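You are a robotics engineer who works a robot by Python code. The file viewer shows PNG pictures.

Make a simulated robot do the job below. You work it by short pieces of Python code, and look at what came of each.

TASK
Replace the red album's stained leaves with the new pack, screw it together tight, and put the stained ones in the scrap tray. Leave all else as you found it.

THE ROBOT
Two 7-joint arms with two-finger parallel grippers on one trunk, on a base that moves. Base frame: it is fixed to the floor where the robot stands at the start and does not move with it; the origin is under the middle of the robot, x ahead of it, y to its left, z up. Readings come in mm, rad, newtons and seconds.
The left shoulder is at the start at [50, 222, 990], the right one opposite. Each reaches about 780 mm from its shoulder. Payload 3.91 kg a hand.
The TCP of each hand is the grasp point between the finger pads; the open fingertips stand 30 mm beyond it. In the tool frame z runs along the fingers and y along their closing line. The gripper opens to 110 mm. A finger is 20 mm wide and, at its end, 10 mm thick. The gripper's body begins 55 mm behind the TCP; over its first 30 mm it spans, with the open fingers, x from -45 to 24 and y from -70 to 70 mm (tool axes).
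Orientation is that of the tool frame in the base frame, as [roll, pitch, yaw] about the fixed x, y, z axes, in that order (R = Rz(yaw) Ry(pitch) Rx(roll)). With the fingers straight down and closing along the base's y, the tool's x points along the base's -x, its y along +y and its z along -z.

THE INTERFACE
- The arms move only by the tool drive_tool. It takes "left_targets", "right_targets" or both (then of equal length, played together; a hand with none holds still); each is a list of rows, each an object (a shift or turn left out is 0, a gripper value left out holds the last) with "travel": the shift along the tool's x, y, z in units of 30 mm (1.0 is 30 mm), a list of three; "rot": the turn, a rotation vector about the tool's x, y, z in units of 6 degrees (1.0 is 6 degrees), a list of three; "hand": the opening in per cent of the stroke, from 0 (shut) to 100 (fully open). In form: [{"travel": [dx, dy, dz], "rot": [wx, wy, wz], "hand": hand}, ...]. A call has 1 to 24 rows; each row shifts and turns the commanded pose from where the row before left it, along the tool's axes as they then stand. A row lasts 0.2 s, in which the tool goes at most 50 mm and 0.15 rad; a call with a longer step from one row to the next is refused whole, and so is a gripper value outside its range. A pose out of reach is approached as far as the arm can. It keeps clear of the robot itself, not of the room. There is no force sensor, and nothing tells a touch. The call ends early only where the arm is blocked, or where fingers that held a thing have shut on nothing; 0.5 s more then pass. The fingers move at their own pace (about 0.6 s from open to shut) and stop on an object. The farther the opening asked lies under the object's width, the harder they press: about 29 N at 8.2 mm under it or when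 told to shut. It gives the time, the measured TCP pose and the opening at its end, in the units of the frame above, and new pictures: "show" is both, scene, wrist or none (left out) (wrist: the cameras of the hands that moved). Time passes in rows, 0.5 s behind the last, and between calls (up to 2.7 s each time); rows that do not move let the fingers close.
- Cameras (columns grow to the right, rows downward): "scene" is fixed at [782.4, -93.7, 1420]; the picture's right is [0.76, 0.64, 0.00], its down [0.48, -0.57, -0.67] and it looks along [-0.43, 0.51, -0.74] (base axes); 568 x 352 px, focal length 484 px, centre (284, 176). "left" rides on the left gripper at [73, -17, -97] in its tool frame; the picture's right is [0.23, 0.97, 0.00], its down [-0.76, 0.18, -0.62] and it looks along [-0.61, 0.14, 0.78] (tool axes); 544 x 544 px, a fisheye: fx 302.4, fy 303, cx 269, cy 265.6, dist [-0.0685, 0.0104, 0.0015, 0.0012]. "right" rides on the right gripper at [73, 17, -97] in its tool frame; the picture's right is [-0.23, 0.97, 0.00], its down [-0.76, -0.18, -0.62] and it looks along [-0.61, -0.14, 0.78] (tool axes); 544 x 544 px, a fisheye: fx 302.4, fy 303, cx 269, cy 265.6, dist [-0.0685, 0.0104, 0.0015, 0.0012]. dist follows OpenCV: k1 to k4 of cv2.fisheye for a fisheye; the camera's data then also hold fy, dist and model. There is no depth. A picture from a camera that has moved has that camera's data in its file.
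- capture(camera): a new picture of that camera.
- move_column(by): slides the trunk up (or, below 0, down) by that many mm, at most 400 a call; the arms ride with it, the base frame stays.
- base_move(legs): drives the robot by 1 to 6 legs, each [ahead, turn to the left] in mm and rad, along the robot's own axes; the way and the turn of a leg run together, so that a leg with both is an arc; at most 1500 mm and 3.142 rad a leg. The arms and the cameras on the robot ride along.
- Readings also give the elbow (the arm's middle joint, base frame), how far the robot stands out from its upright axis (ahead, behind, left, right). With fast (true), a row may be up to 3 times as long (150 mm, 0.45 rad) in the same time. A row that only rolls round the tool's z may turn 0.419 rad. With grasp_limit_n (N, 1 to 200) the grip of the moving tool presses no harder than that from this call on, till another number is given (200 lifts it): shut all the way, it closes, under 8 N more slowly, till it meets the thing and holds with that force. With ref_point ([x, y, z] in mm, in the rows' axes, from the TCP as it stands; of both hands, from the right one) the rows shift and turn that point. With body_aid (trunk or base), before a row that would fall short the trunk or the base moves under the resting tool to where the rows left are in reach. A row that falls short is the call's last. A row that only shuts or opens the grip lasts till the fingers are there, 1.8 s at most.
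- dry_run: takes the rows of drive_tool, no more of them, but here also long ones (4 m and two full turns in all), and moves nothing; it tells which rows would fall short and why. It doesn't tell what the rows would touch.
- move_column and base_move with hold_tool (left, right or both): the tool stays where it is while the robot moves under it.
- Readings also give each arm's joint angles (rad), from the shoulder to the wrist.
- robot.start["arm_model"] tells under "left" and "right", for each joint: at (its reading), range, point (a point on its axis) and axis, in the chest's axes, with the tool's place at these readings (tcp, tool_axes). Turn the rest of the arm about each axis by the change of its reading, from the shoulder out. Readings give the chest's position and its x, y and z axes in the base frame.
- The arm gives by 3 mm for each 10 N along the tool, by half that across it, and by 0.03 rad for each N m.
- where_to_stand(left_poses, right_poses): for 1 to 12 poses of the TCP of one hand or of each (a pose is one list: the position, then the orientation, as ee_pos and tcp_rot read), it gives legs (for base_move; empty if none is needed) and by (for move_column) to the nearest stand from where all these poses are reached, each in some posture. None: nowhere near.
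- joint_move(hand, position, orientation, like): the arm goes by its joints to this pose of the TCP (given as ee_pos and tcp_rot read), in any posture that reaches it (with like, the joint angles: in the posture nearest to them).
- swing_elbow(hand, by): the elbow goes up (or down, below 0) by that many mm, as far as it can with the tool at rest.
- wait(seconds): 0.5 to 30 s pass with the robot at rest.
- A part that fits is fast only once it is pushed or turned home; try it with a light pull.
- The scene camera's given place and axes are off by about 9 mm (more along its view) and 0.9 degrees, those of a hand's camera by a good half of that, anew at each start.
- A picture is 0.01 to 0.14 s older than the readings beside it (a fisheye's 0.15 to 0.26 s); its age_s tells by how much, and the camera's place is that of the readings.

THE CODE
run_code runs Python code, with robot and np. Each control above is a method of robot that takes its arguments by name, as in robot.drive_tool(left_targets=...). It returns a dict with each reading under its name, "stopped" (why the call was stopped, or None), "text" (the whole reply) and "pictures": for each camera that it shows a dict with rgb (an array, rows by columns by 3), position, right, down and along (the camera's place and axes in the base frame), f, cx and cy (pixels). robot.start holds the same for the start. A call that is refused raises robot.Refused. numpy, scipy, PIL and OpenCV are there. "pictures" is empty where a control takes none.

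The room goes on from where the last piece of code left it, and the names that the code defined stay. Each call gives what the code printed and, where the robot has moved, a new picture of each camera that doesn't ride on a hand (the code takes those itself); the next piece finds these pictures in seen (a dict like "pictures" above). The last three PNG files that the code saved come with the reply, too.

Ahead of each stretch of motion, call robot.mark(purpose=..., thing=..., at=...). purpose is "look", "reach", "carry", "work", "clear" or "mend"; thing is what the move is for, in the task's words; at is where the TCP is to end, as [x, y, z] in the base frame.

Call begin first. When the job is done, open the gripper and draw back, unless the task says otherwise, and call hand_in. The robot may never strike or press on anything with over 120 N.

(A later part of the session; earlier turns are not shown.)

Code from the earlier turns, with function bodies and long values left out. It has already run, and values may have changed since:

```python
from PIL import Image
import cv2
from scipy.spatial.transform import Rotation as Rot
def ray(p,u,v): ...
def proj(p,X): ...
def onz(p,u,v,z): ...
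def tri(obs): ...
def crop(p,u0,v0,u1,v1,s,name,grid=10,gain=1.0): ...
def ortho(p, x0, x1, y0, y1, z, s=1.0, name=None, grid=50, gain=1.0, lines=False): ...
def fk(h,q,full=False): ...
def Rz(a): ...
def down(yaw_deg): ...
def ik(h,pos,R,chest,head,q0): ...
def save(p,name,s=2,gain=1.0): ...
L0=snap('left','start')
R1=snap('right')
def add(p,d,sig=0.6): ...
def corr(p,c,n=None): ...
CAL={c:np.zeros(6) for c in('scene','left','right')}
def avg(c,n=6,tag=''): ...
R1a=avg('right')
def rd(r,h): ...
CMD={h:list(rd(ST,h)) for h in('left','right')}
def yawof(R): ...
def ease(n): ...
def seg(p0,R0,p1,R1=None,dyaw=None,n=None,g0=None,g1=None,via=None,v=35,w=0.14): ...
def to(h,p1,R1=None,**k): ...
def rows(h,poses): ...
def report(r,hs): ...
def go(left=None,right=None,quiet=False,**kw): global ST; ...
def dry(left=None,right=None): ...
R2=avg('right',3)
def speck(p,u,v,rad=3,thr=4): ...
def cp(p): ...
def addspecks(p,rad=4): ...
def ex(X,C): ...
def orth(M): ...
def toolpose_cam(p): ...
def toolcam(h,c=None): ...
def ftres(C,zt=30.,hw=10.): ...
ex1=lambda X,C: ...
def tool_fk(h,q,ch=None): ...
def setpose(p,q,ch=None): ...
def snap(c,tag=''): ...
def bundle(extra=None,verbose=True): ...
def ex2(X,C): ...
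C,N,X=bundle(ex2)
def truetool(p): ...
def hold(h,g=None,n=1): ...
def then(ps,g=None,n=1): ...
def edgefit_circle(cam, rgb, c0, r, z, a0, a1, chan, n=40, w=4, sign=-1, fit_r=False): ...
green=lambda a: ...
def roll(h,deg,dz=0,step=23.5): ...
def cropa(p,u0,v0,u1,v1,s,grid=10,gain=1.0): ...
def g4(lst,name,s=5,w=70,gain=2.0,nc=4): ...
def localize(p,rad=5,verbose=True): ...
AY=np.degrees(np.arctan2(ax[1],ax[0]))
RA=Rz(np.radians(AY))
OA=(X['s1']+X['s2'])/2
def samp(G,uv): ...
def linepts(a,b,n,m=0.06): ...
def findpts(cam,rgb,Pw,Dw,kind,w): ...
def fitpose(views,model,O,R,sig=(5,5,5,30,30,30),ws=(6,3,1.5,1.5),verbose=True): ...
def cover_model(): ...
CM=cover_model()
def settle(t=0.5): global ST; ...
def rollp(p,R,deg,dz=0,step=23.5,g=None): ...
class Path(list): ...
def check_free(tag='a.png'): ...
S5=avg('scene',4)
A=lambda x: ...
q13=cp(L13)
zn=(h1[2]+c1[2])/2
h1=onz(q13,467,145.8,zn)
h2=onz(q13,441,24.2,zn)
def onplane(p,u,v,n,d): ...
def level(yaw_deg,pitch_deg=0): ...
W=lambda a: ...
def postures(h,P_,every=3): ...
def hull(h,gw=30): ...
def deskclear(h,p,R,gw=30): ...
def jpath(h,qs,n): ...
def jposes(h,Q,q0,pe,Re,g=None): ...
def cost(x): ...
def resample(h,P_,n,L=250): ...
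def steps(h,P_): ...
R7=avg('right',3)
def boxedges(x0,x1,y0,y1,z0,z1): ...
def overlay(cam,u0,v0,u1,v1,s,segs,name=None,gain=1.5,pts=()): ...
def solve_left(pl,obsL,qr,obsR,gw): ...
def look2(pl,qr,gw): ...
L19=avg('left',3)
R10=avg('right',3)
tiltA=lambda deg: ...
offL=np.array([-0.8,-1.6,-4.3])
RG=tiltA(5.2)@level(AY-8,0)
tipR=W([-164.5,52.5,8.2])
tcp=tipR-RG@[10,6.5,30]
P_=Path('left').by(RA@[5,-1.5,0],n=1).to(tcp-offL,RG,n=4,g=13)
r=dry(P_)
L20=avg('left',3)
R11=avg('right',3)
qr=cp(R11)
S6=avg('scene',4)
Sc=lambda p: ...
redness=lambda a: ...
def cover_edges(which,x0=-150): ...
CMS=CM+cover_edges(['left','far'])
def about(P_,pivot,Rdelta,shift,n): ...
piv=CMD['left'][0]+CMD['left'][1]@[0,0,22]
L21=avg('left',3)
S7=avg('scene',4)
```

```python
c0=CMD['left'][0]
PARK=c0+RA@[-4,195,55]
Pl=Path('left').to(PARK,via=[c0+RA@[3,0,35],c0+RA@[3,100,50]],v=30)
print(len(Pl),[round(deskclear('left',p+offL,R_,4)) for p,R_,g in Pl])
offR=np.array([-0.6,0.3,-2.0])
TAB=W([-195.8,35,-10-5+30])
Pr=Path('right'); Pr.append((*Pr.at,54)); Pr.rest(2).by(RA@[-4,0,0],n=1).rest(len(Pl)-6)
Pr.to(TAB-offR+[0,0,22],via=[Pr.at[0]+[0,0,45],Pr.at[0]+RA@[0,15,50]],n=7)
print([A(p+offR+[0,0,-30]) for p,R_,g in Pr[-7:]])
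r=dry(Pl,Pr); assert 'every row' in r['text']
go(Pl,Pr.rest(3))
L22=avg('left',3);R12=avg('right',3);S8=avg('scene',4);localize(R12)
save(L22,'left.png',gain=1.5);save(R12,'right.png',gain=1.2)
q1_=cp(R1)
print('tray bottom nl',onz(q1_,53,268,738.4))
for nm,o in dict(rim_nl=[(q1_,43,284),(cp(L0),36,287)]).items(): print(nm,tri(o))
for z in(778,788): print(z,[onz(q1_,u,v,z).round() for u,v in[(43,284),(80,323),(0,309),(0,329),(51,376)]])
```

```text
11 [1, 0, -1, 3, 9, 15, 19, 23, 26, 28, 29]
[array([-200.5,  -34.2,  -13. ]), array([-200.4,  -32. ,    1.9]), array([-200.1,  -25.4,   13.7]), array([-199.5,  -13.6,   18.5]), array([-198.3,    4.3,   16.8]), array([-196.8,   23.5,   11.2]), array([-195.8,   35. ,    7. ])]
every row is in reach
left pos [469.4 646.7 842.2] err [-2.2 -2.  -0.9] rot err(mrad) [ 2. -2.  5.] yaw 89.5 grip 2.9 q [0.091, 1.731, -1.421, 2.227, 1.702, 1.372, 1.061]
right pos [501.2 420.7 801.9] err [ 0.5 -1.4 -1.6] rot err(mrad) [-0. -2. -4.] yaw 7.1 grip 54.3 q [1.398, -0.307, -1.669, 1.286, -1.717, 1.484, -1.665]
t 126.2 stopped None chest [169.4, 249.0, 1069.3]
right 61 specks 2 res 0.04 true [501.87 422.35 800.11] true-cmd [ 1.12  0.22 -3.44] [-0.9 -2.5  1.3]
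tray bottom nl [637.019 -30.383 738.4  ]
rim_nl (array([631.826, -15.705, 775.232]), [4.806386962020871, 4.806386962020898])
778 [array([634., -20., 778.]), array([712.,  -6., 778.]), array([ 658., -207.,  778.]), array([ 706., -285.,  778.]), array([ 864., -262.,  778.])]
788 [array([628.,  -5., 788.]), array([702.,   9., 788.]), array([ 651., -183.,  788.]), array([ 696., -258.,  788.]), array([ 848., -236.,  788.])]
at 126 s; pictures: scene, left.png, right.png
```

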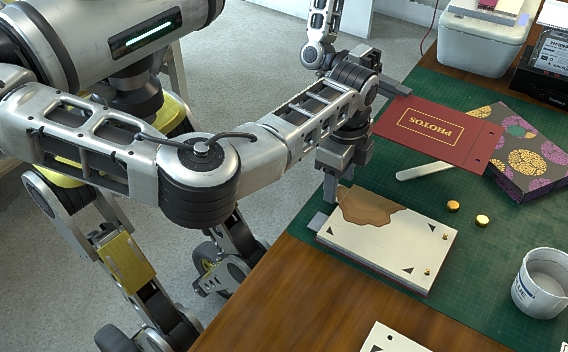

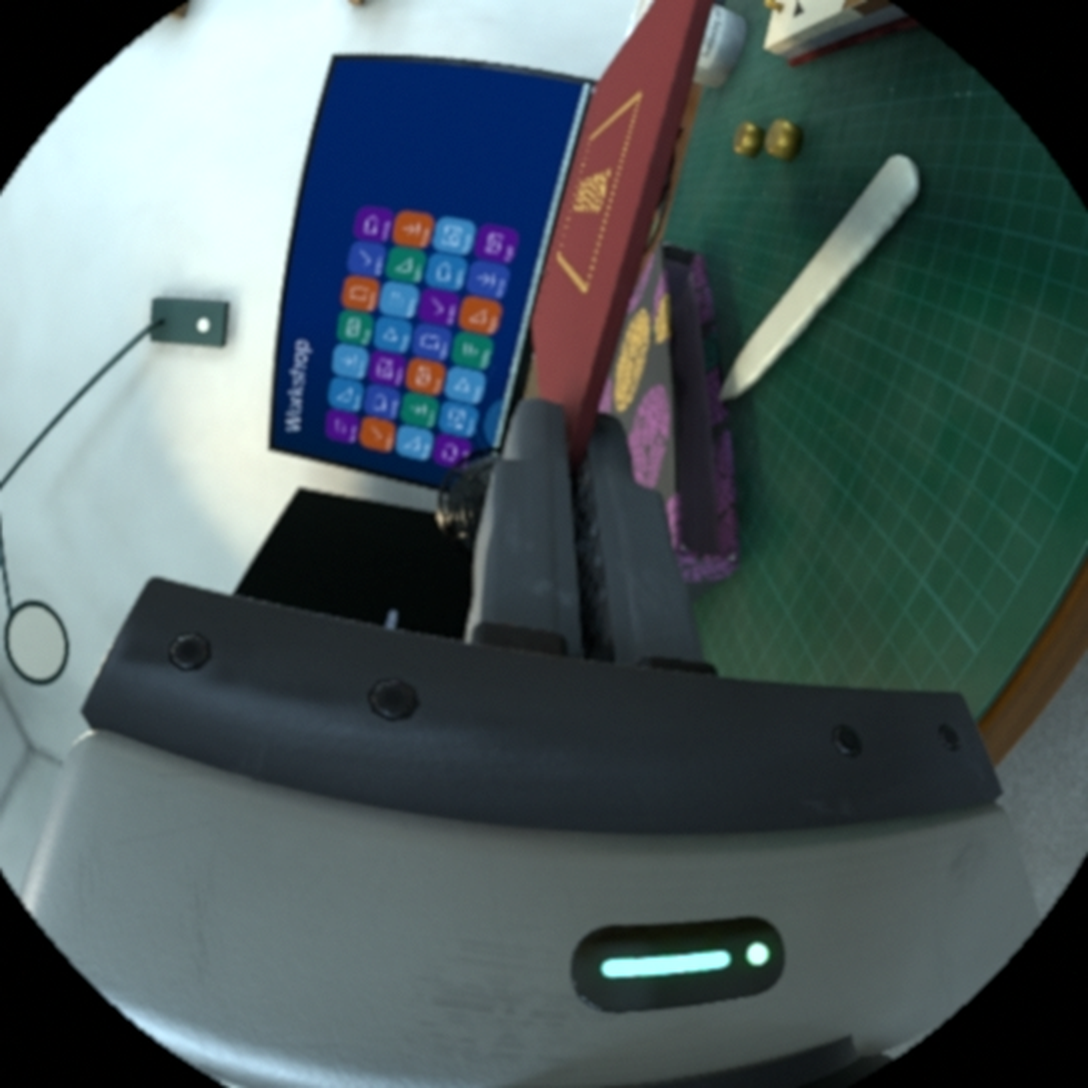

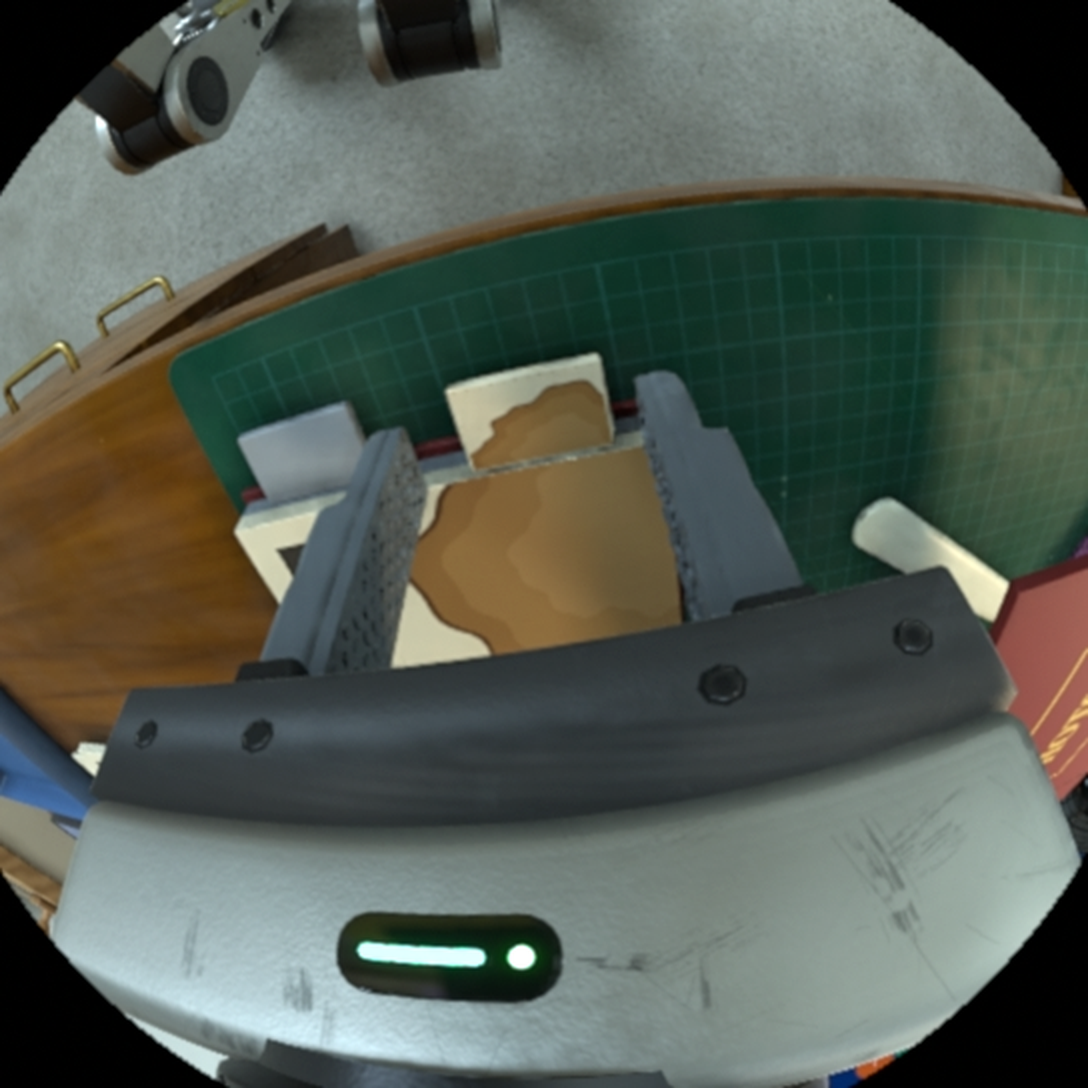

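```python
q=cp(R12)
lum=lambda a:a[...,0]*0.4+a[...,1]*0.4+a[...,2]*0.2
EK=(lum,0,4)
def pedge(a,b,n=14,kind=EK,m=0.06): return linepts(a,b,n,m)+(kind,)
OP=W([0,0,-4])
a=ortho(q,470,560,300,480,758.5,5,grid=10,gain=1.2); b=ortho(Sc(S8),470,740,300,500,760.5,4,grid=20)
Image.fromarray(b).save('b.png')
print('tab corners',[A(onz(q,u,v,758.5)) for u,v in[(222.3,194.5),(299.7,178.7)]], 'tool',A(truetool(R12)[0]))
PS=[pedge((-110,67,0),(13,67,0),20),pedge((13,67,0),(13,-67,0),20)]
op,Rp=fitpose([Sc(S8)],PS,OP,RA,sig=(3,3,.05,.5,.5,20),ws=(2,1.5)); print(A(op))
op2,Rp2=fitpose([q],[pedge((-205.7,15,-6),(-205.7,55,-6)),pedge((-205.7,15,-2),(-190,15,-2),8),pedge((-205.7,55,-2),(-190,55,-2),8)],OP,RA,sig=(3,3,.05,.5,.5,.5),ws=(3,2,1.5)); print(A(op2))
T,R=truetool(R12)
tgt=op2+RA@[-193.5,35,-11.5+30]
robot.mark(purpose='reach',thing="stained leaves",at=list(tgt))
go(Path('right').by(tgt-T,n=4).rest(1).grip(0).rest(1))
R13=avg('right',3);localize(R13);save(R13,'right.png',gain=1.3)
```

```text
tab corners [array([-205.3,   16.6,   -6. ]), array([-205. ,   55.6,   -6. ])] tool [-194.1   34.7   35.6]
  fit n 39 med px 0.09 O [699.91 411.6  760.55] rpy [-0.    0.    6.97] sd [0.1 0.2 0.  0.5 0.5 2.7]
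[ 1.  -0.8 -4. ]
  fit n 30 med px 0.08 O [700.04 413.13 760.55] rpy [-0.06 -0.44  7.2 ] sd [0.1 0.1 0.1 0.5 1.7 0.5]
[ 1.4  0.7 -4. ]
Traceback (most recent call last):
  File "code45", line 16, in <module>
    go(Path('right').by(tgt-T,n=4).rest(1).grip(0).rest(1))
    ~~^^^^^^^^^^^^^^^^^^^^^^^^^^^^^^^^^^^^^^^^^^^^^^^^^^^^^
  File "code11", line 49, in go
    r=robot.drive_tool(**a,**kw); ST=r
Refused: row 1 steps farther than a row can; nothing moved
at 126 s; pictures: scene, b.png
```

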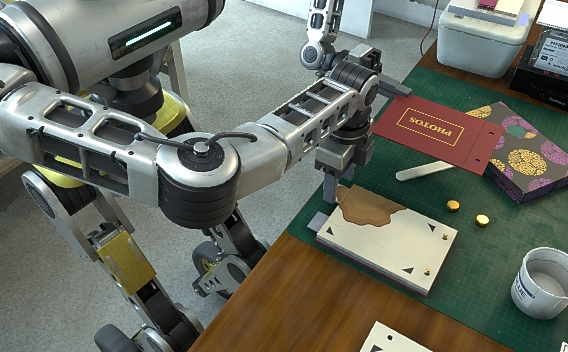

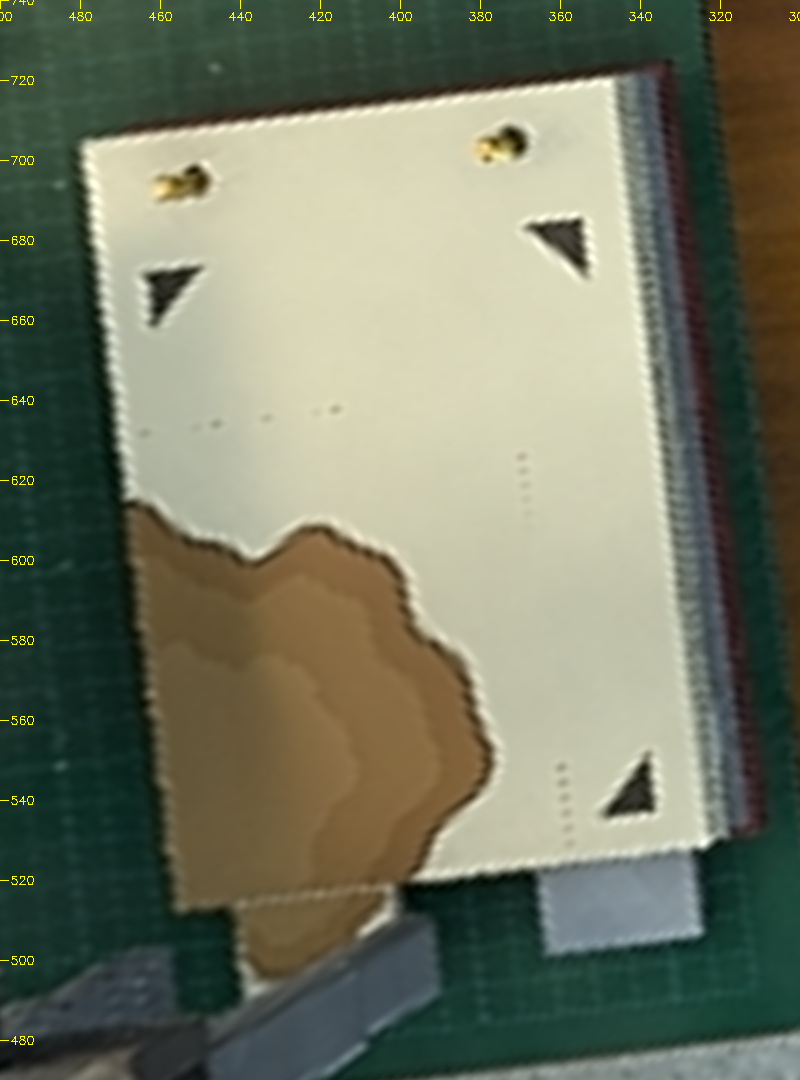

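```python
print(tgt,T,CMD['right'][0],CMD['right'][1],np.linalg.det(CMD['right'][1]))
P_=Path('right').by(tgt-T,n=4).rest(1).grip(0).rest(1)
for a in rows('right',P_): print(a)
```

```text
[503.682 423.608 779.049] [501.871 422.346 800.113] [500.749 422.128 803.55 ] [[-0.992 -0.127 -0.   ]
 [-0.127  0.992  0.   ]
 [-0.    -0.    -1.   ]] 0.9999999999999993
{'travel': [-0.010871, 0.005676, 0.117023], 'rot': [0.0, 0.0, 0.0]}
{'travel': [-0.021743, 0.011351, 0.234046], 'rot': [0.0, 0.0, 0.0]}
{'travel': [-0.021743, 0.011351, 0.234046], 'rot': [0.0, 0.0, 0.0]}
{'travel': [-0.010871, 0.005676, 0.117023], 'rot': [0.0, 0.0, 0.0]}
{'travel': [0.0, 0.0, 0.0], 'rot': [0.0, 0.0, 0.0]}
{'travel': [0.0, 0.0, 0.0], 'rot': [0.0, 0.0, 0.0], 'hand': 0.0}
{'travel': [0.0, 0.0, 0.0], 'rot': [0.0, 0.0, 0.0]}
at 126 s; pictures: none, as the robot has not moved
```

```python
_go=go;_dry=dry
def go(*paths,**kw):
    assert all(isinstance(p,Path) for p in paths)
    return _go(**{p.h:p for p in paths},**kw)
def dry(*paths):
    assert all(isinstance(p,Path) for p in paths)
    return _dry(**{p.h:p for p in paths})
def ok(*paths):
    r=dry(*paths); assert 'every row' in r['text']
go(P_)
R13=avg('right',3);localize(R13);save(R13,'right.png',gain=1.3);print(A(truetool(R13)[0]))
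S9=avg('scene',4)
TRI=lambda sx,sy,x0:[(x0,sy*55,0),(x0,sy*39,0),(x0+sx*16,sy*55,0)]
def trimodel(t): return [pedge(t[i],t[(i+1)%3],5,m=0.22) for i in range(3)]
print([A(onz(Sc(S8),*proj(Sc(S8),p)[0],760.5)) for p in[(671.5,464.5,760.5),(673.5,449,760.5),(657.5,463,760.5),(686,354,760.5),(670,352.5,760.5),(536.8,336,760.5),(552,338,760.5)]])
RN=Rz(np.radians(97.16)); ON=(h1+h2)/2
print([(RN.T@(onz(q13,u,v,zn)-ON)).round(1) for u,v in[(491,161),(490,141),(505,157.5)]])
```

```text
right pos [501.8 423.5 782.2] err [-0.8  0.1 -0.3] rot err(mrad) [-0. -2. -4.] yaw 7.1 grip 39.3 q [1.363, -0.319, -1.703, 1.25, -1.738, 1.449, -1.679]
t 128.0 stopped None chest [169.4, 248.9, 1069.3]
right 63 specks 2 res 0.03 true [502.91 424.26 780.05] true-cmd [ 0.35  0.87 -2.43] [-0.4 -1.9 -0.7]
[-192.8   36.5   15.5]
[array([-20.5,  55.3,  -4. ]), array([-20.5,  39.6,  -4. ]), array([-34.6,  55.5,  -4. ]), array([-20. , -56.2,  -4. ]), array([-36. , -55.7,  -4. ]), array([-170.3,  -55.3,   -4. ]), array([-154.9,  -55.3,   -4. ])]
[array([-21.5,  54.8,   0. ]), array([-21.7,  40. ,   0. ]), array([-36.5,  54.8,   0. ])]
at 128 s; pictures: scene, right.png
```

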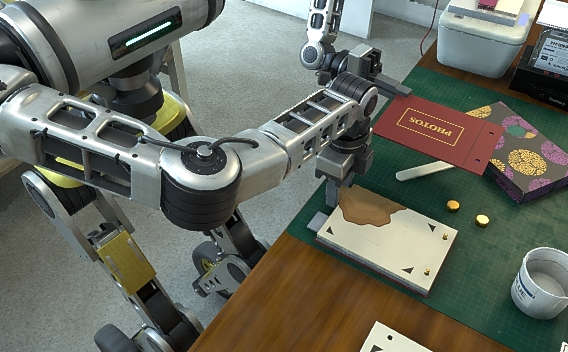

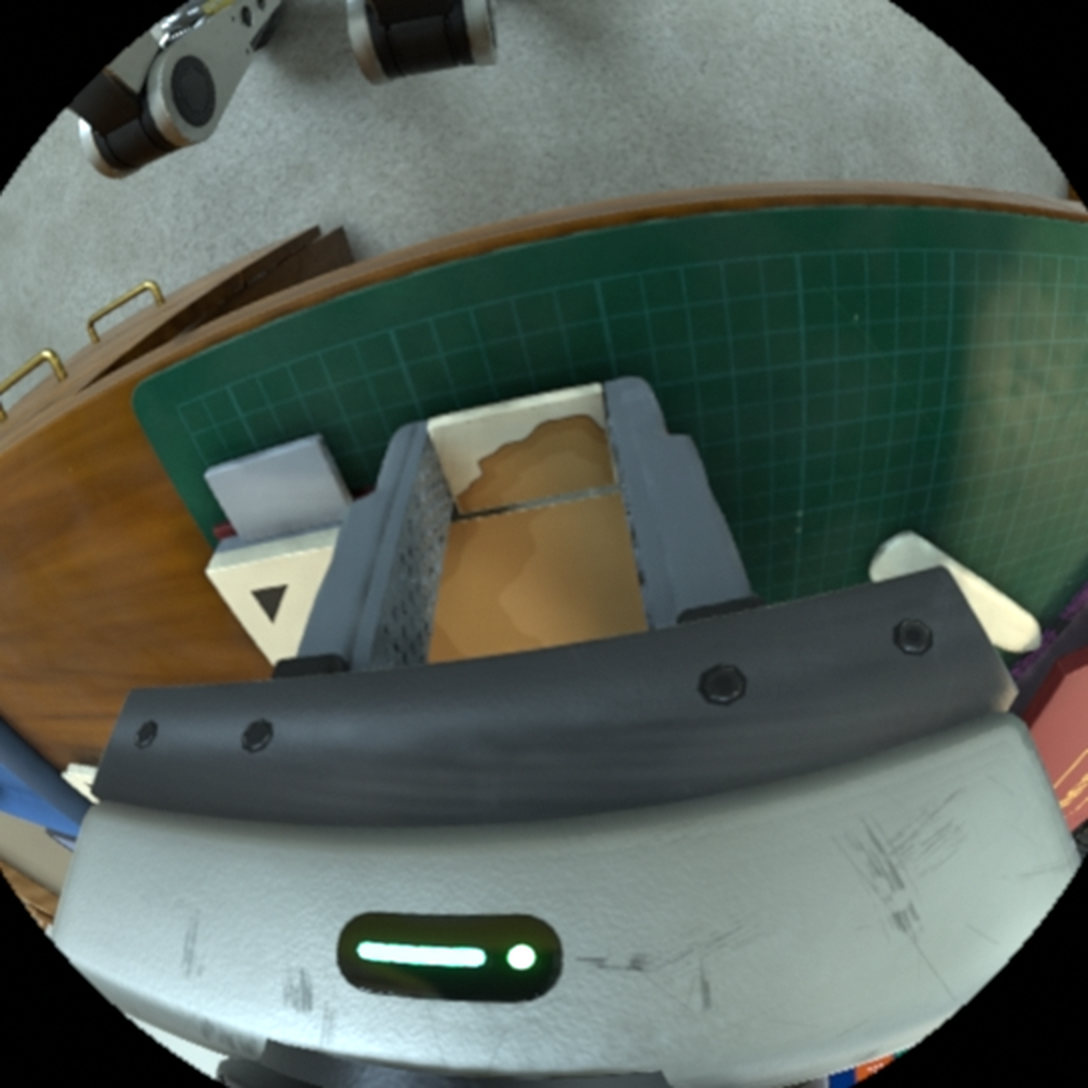

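```python
TRI=lambda sx,sy,x0:[(x0,sy*55,0),(x0,sy*40,0),(x0+sx*15,sy*55,0)]
PT={'fl':trimodel(TRI(-1,1,-21.3)),'fr':trimodel(TRI(-1,-1,-21.3)),'nl':trimodel(TRI(1,1,-171)),'nr':trimodel(TRI(1,-1,-171))}
PSs=PS+PT['fl']+PT['fr']+PT['nr']
opk,Rpk=fitpose([Sc(S9)],PSs,OP,RA,sig=(3,3,.05,.5,.5,20),ws=(1.5,1.2)); print(A(opk))
robot.mark(purpose='carry',thing="stained leaves",at=[750,-45,790])
piv=CMD['right'][0]+[0,0,-24]
go(about(Path('right'),piv,tiltA(-1.5),[0,0,12],5).rest(3))
S10=avg('scene',4);R14=avg('right',3);localize(R14);L23=avg('left',2)
for z0,t0 in[(16,-1),(10,0.5),(2,3)]:
    o,R=fitpose([Sc(S10)],PSs,opk+[0,0,z0],tiltA(t0)@Rpk,sig=(2,2,8,30,30,20),ws=(2.5,1.5,1.2)); print(A(o))
crop(S10,300,150,480,310,6,'b.png',gain=1.0)
Image.fromarray(np.hstack([cropa(p,90,170,380,340,3,gain=1.3,grid=20) for p in(R13,R14)])).save('a.png')
```

```text
fit n 85 med px 0.10 O [699.8  411.61 760.55] rpy [ 0.   -0.    6.84] sd [0.1 0.2 0.  0.5 0.5 1.8]
[ 0.9 -0.7 -4. ]
right pos [502.4 423.6 792.9] err [ 0.5  0.3 -1.6] rot err(mrad) [ 2.  5. -4.] yaw 7.1 grip 39.3 q [1.388, -0.311, -1.689, 1.288, -1.744, 1.457, -1.653]
t 129.7 stopped None chest [169.5, 249.0, 1069.3]
right 66 specks 2 res 0.04 true [501.9  423.81 791.79] true-cmd [-0.04  0.5  -2.69] [ 5.2  2.5 -3.6]
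  fit n 85 med px 0.11 O [699.9  411.55 775.93] rpy [ 0.38 -1.24  6.86] sd [0.2 0.8 1.1 3.5 4.6 2.3]
[ 1.  -0.8 11.4]
  fit n 85 med px 0.10 O [699.9  411.57 775.88] rpy [ 0.37 -1.23  6.85] sd [0.2 0.8 1.1 3.5 4.6 2.4]
[ 1.  -0.8 11.3]
  fit n 57 med px 0.16 O [699.51 412.44 763.84] rpy [3.02 3.41 6.92] sd [0.2 0.8 1.2 6.9 7.9 2.9]
[ 0.7  0.1 -0.7]
at 130 s; pictures: scene, b.png, a.png
```

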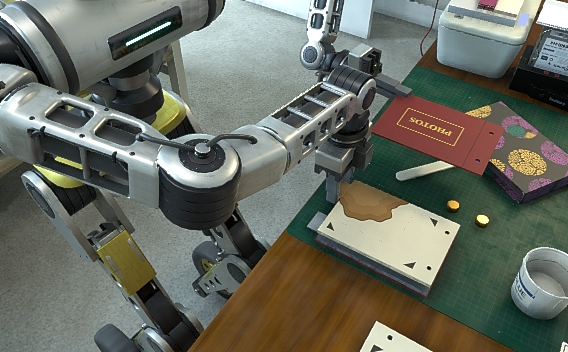

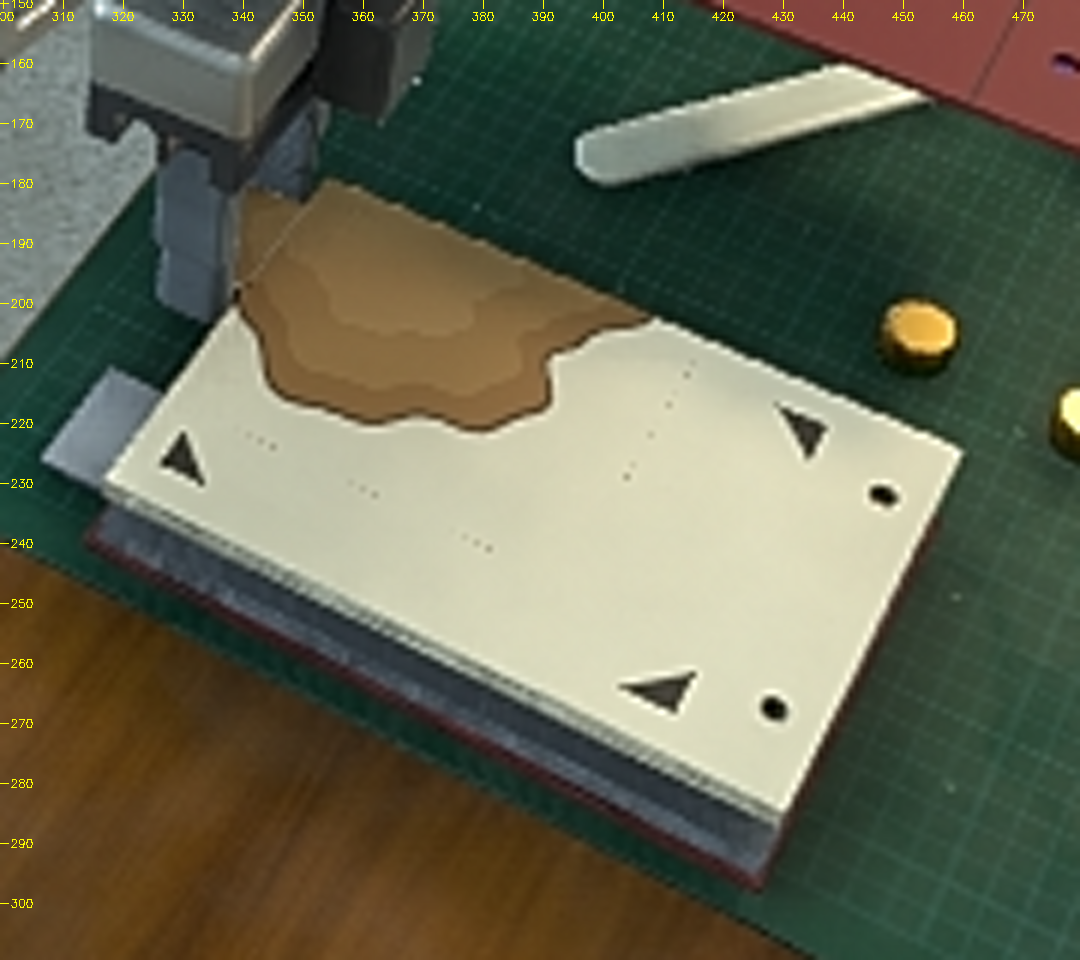

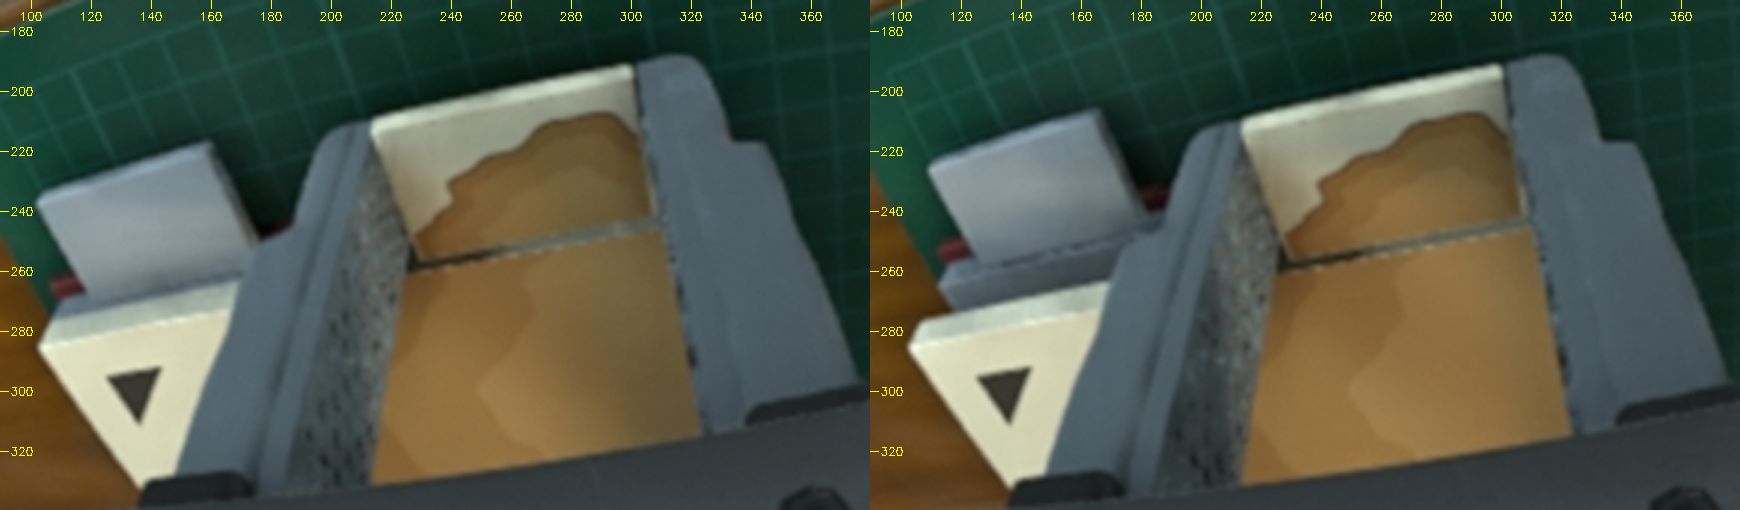

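```python
REF_PACK=(np.array([699.87,411.57]),6.85)
def rect(p,O,ex,ey,w,h,s,gain=1.3):
    a,b=np.meshgrid((np.arange(int(w*s))+.5)/s,(np.arange(int(h*s))+.5)/s)
    Pw=np.array(O)+a[...,None]*np.array(ex)+b[...,None]*np.array(ey)
    uv=proj(p,Pw.reshape(-1,3)).reshape(*a.shape,2).astype(np.float32)
    return np.clip(cv2.remap(p['rgb'],uv[...,0],uv[...,1],cv2.INTER_LANCZOS4).astype(float)*gain,0,255).astype(np.uint8)
N[R1a['i']]=N[R1['i']]
ex_=np.array([0.127,-0.992,0])
Image.fromarray(np.vstack([rect(cp(p),[633,-10,795],ex_,[0,0,-1],280,70,4) for p in(R1a,L0,R2)])).save('a.png')
```

```text
at 130 s; pictures: a.png
```

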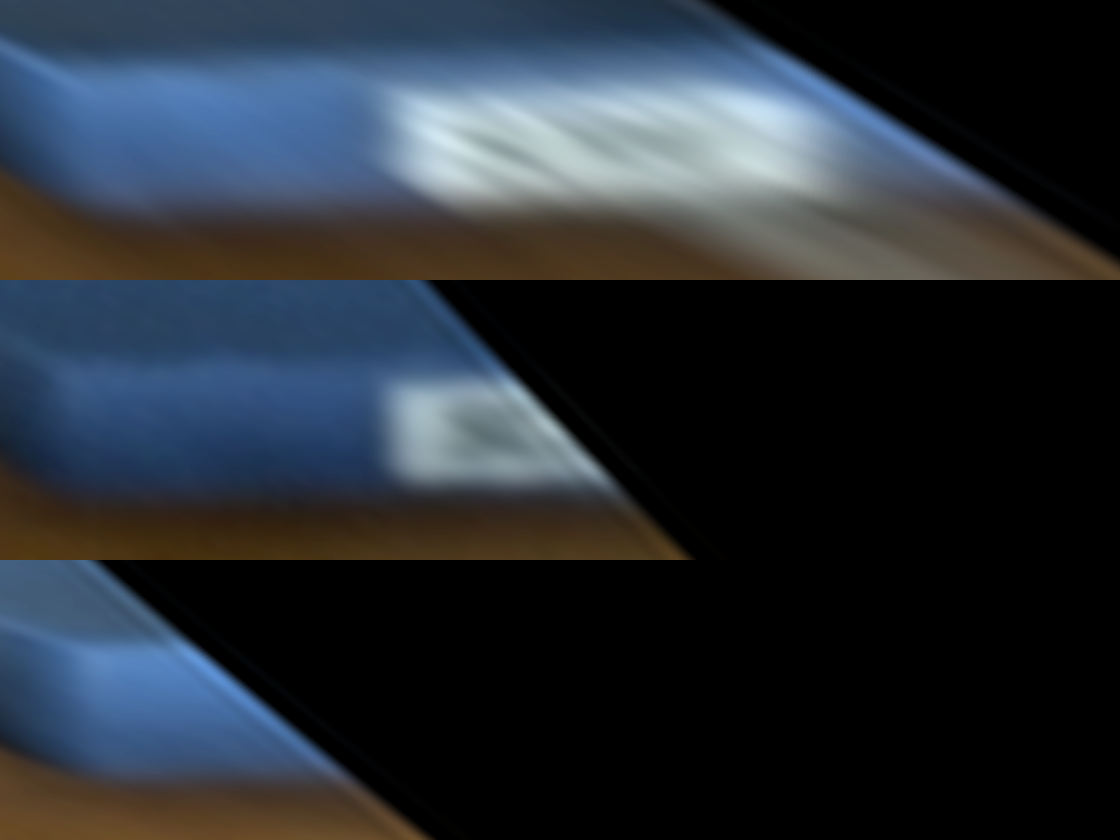

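```python
P_=Path('right').by([0,0,14],n=2).to([570,85,845],tiltA(-0.7)@down(-3),via=[[505,415,850],[530,250,850]])
ok(P_); go(P_.rest(2))
R15=avg('right',4);S11=avg('scene',6);L24=avg('left',4)
save(R15,'right.png',gain=1.2)
Image.fromarray(rect(cp(R15),[633,-10,795],ex_,[0,0,-1],300,70,3)).save('a.png')
crop(S11,300,150,480,310,6,'b.png',gain=1.2)
```

```text
every row is in reach
right pos [568.7  84.6 843.4] err [-1.3 -0.4 -1.6] rot err(mrad) [ 2.  2. -4.] yaw -3.2 grip 39.3 q [1.496, 0.798, -1.604, 1.974, -1.663, 1.503, -1.911]
t 134.1 stopped None chest [169.5, 248.9, 1069.3]
at 134 s; pictures: scene, right.png, a.png, b.png
```

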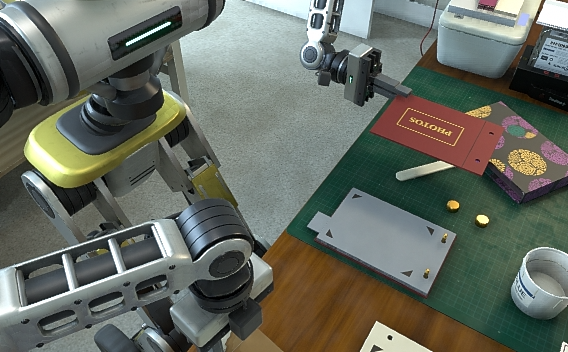

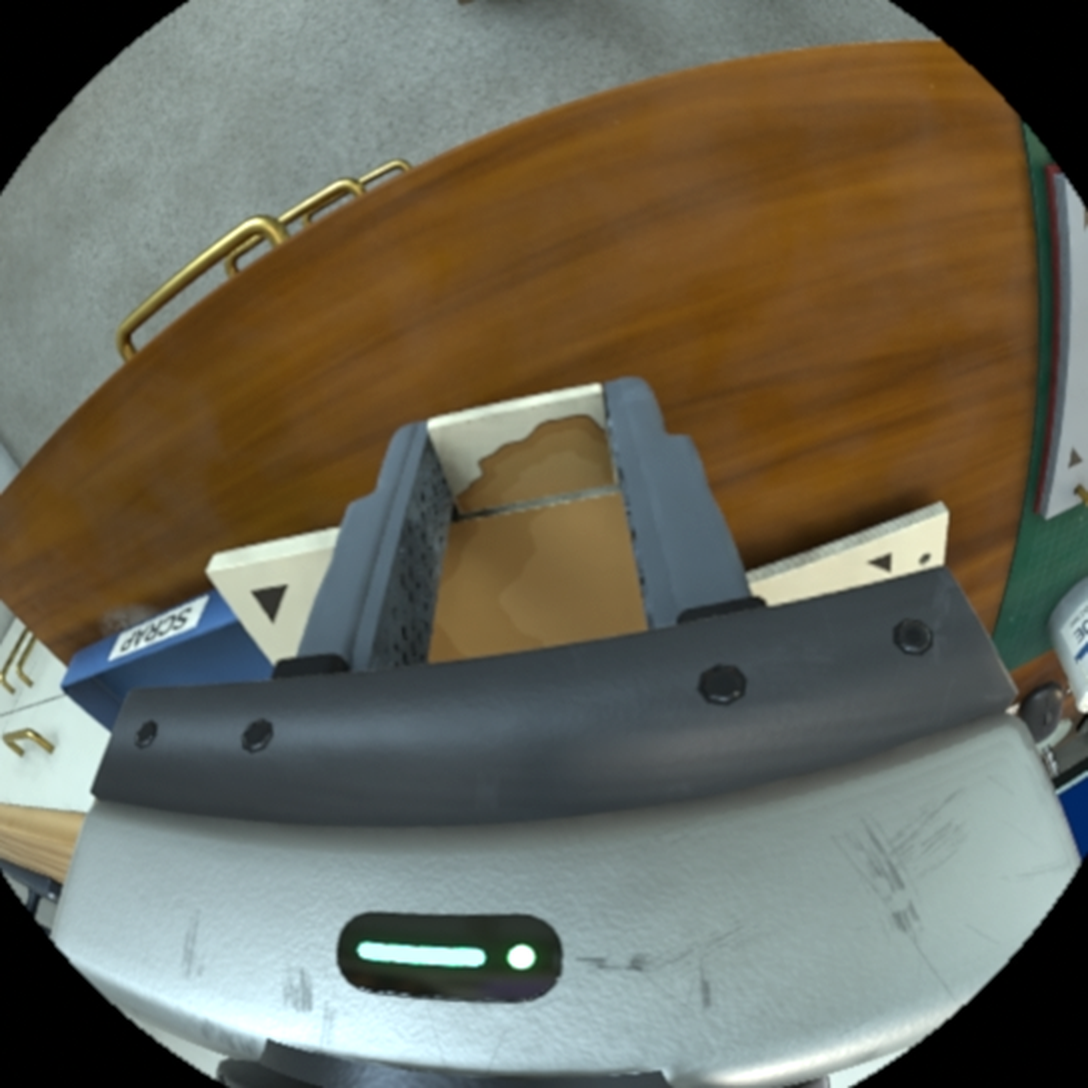

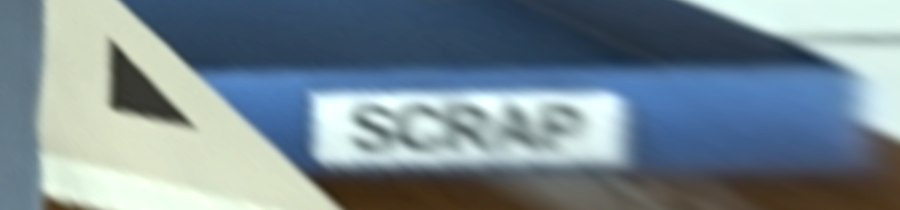

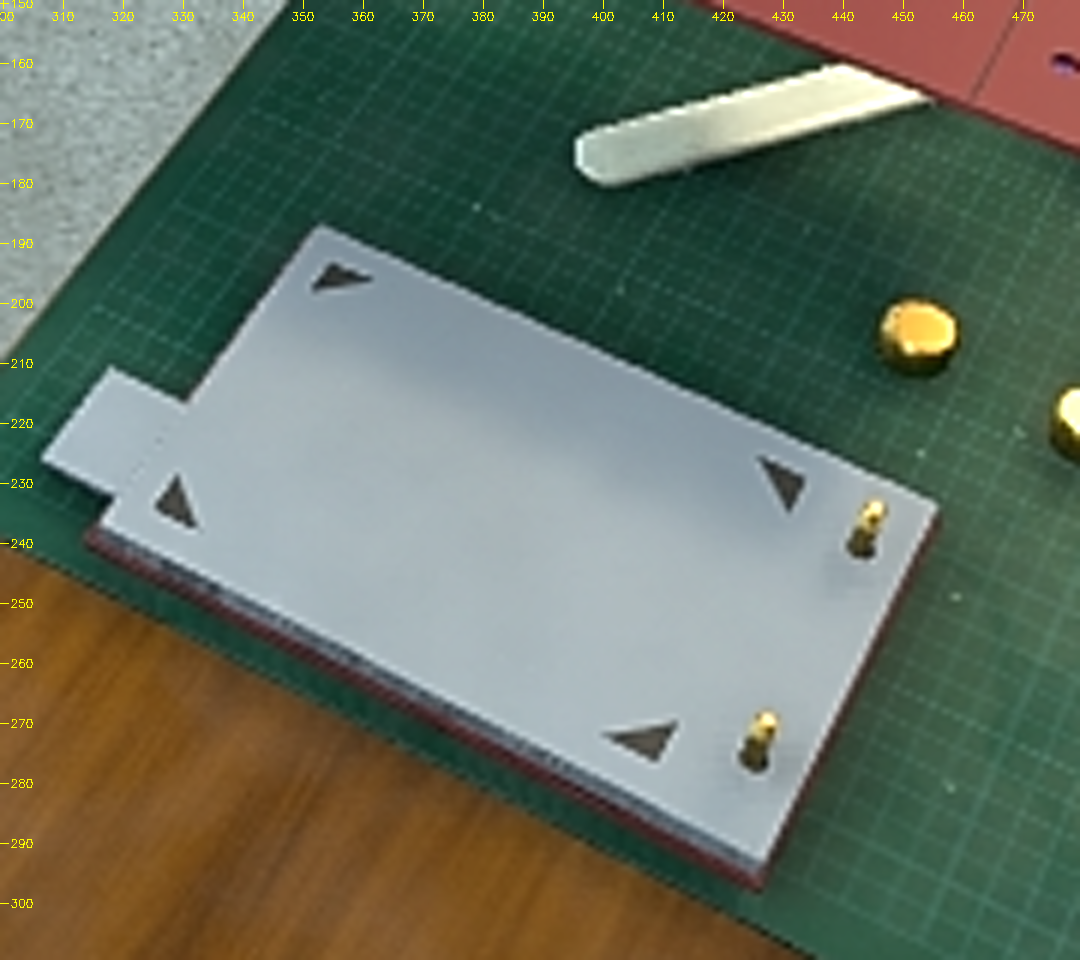

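```python
q=cp(R15); print('near right rim',onz(q,30,343,776),'bottom',onz(q,36,329,738.4),'bottom l',onz(q,105,295.5,738.4))
P_=Path('right').to([758,-42,825],tiltA(0)@down(-82.8),via=[[660,20,850]])
ok(P_); go(P_.rest(3))
R16=avg('right',3); save(R16,'right.png',gain=1.2)
ortho(cp(R16),600,920,-200,300,777,2,'a.png',grid=20,gain=1.2);
```

```text
near right rim [ 664.706 -280.269  776.   ] bottom [ 674.922 -307.218  738.4  ] bottom l [ 646.474 -114.334  738.4  ]
every row is in reach
right pos [756.9 -40.7 821.8] err [-1.1  1.3 -3.2] rot err(mrad) [5. 3. 5.] yaw -82.5 grip 39.3 q [1.449, 0.552, -1.538, 0.873, -1.625, 1.48, -1.384]
t 137.2 stopped None chest [169.5, 248.9, 1069.3]
at 137 s; pictures: scene, right.png, a.png
```

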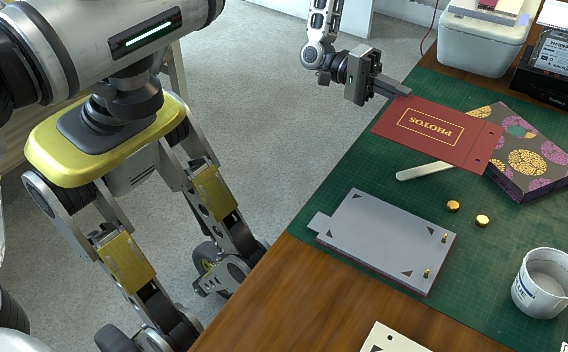

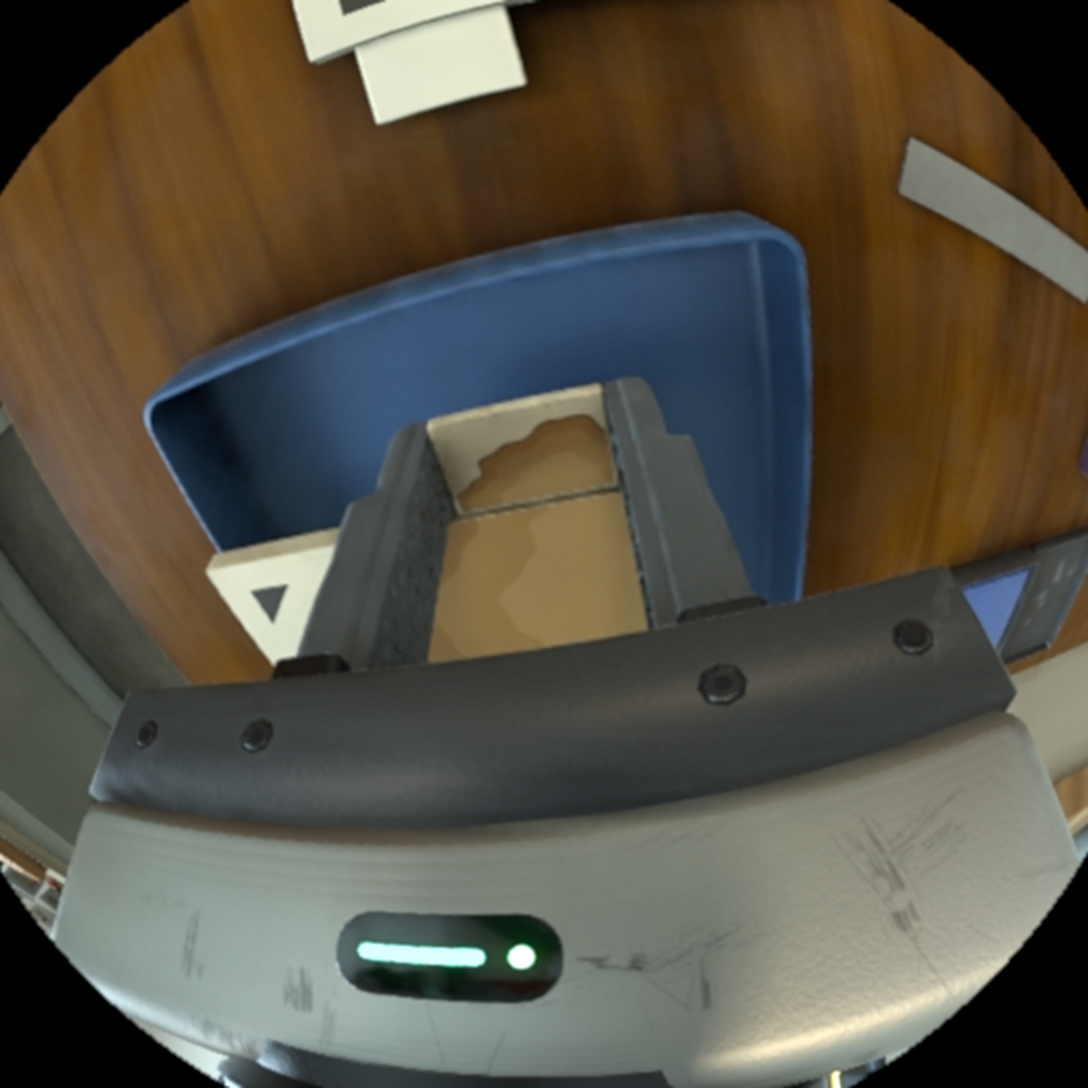

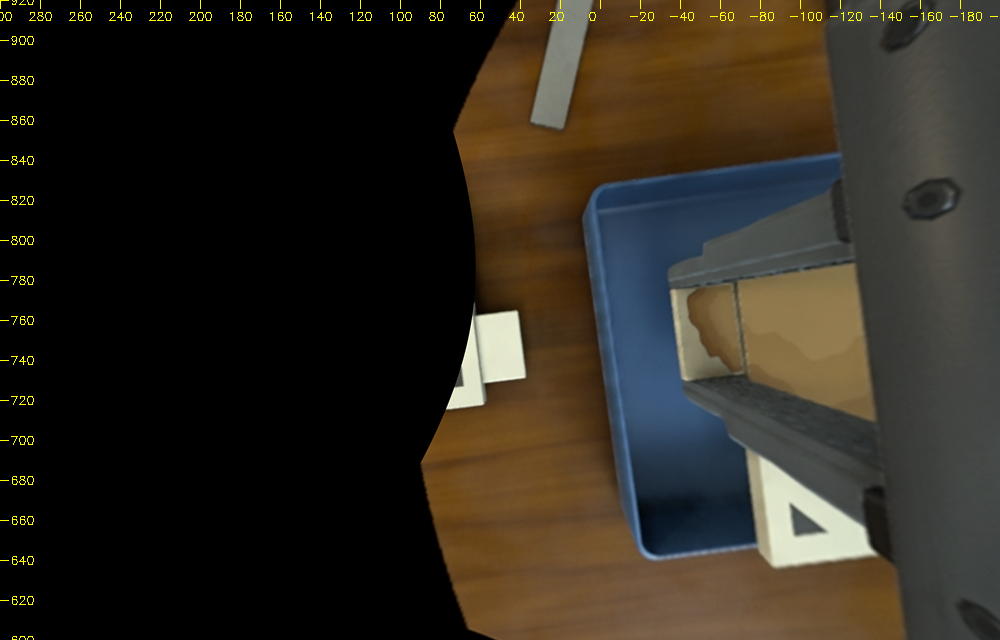

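```python
Rt=Rot.from_rotvec(RA[:,0]*np.radians(0.7)).as_matrix()@down(-82.8)
P_=Path('right').to([769,-40.5,776.5],Rt,via=[[769,-40.5,820]],v=16)
ok(P_); go(P_.rest(1).grip(54).rest(1))
R17=avg('right',2); save(R17,'a.png',gain=1.3,s=1.5)
TABN=ON+RN@[-193.5,35,18.5]; print(TABN)
robot.mark(purpose='reach',thing="new pack",at=list(TABN))
offR=np.array([-0.5,0.8,-3.0])
P_=Path('right').by([0,0,30],n=2).to(TABN-offR+[0,0,26],down(-82.84),via=[[769,-40.5,845],[750,45,840]],v=25)
print([ (p+offR-[0,0,30]).round() for p,R_,g in P_]); ok(P_); go(P_.rest(3))
R18=avg('right',3); save(R18,'right.png',gain=1.1)
```

```text
every row is in reach
right pos [769.9 -42.4 775.7] err [ 0.9 -1.9 -0.8] rot err(mrad) [-0. -1. -2.] yaw -82.9 grip 54.7 q [1.37, 0.443, -1.539, 0.656, -1.627, 1.395, -1.485]
t 139.3 stopped None chest [169.3, 249.0, 1069.3]
[743.673  55.583 775.848]
[array([768., -40., 758.]), array([768., -40., 774.]), array([768., -39., 780.]), array([767., -32., 791.]), array([763., -16., 798.]), array([758.,   4., 800.]), array([753.,  25., 797.]), array([748.,  43., 788.]), array([745.,  53., 778.]), array([744.,  56., 772.])]
every row is in reach
right pos [744.2  55.3 803.9] err [ 0.   0.5 -0.9] rot err(mrad) [-0.  1. -3.] yaw -83.0 grip 54.7 q [1.419, 0.433, -1.555, 0.995, -1.662, 1.456, -1.131]
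t 142.0 stopped None chest [169.4, 249.0, 1069.3]
at 142 s; pictures: scene, a.png, right.png
```

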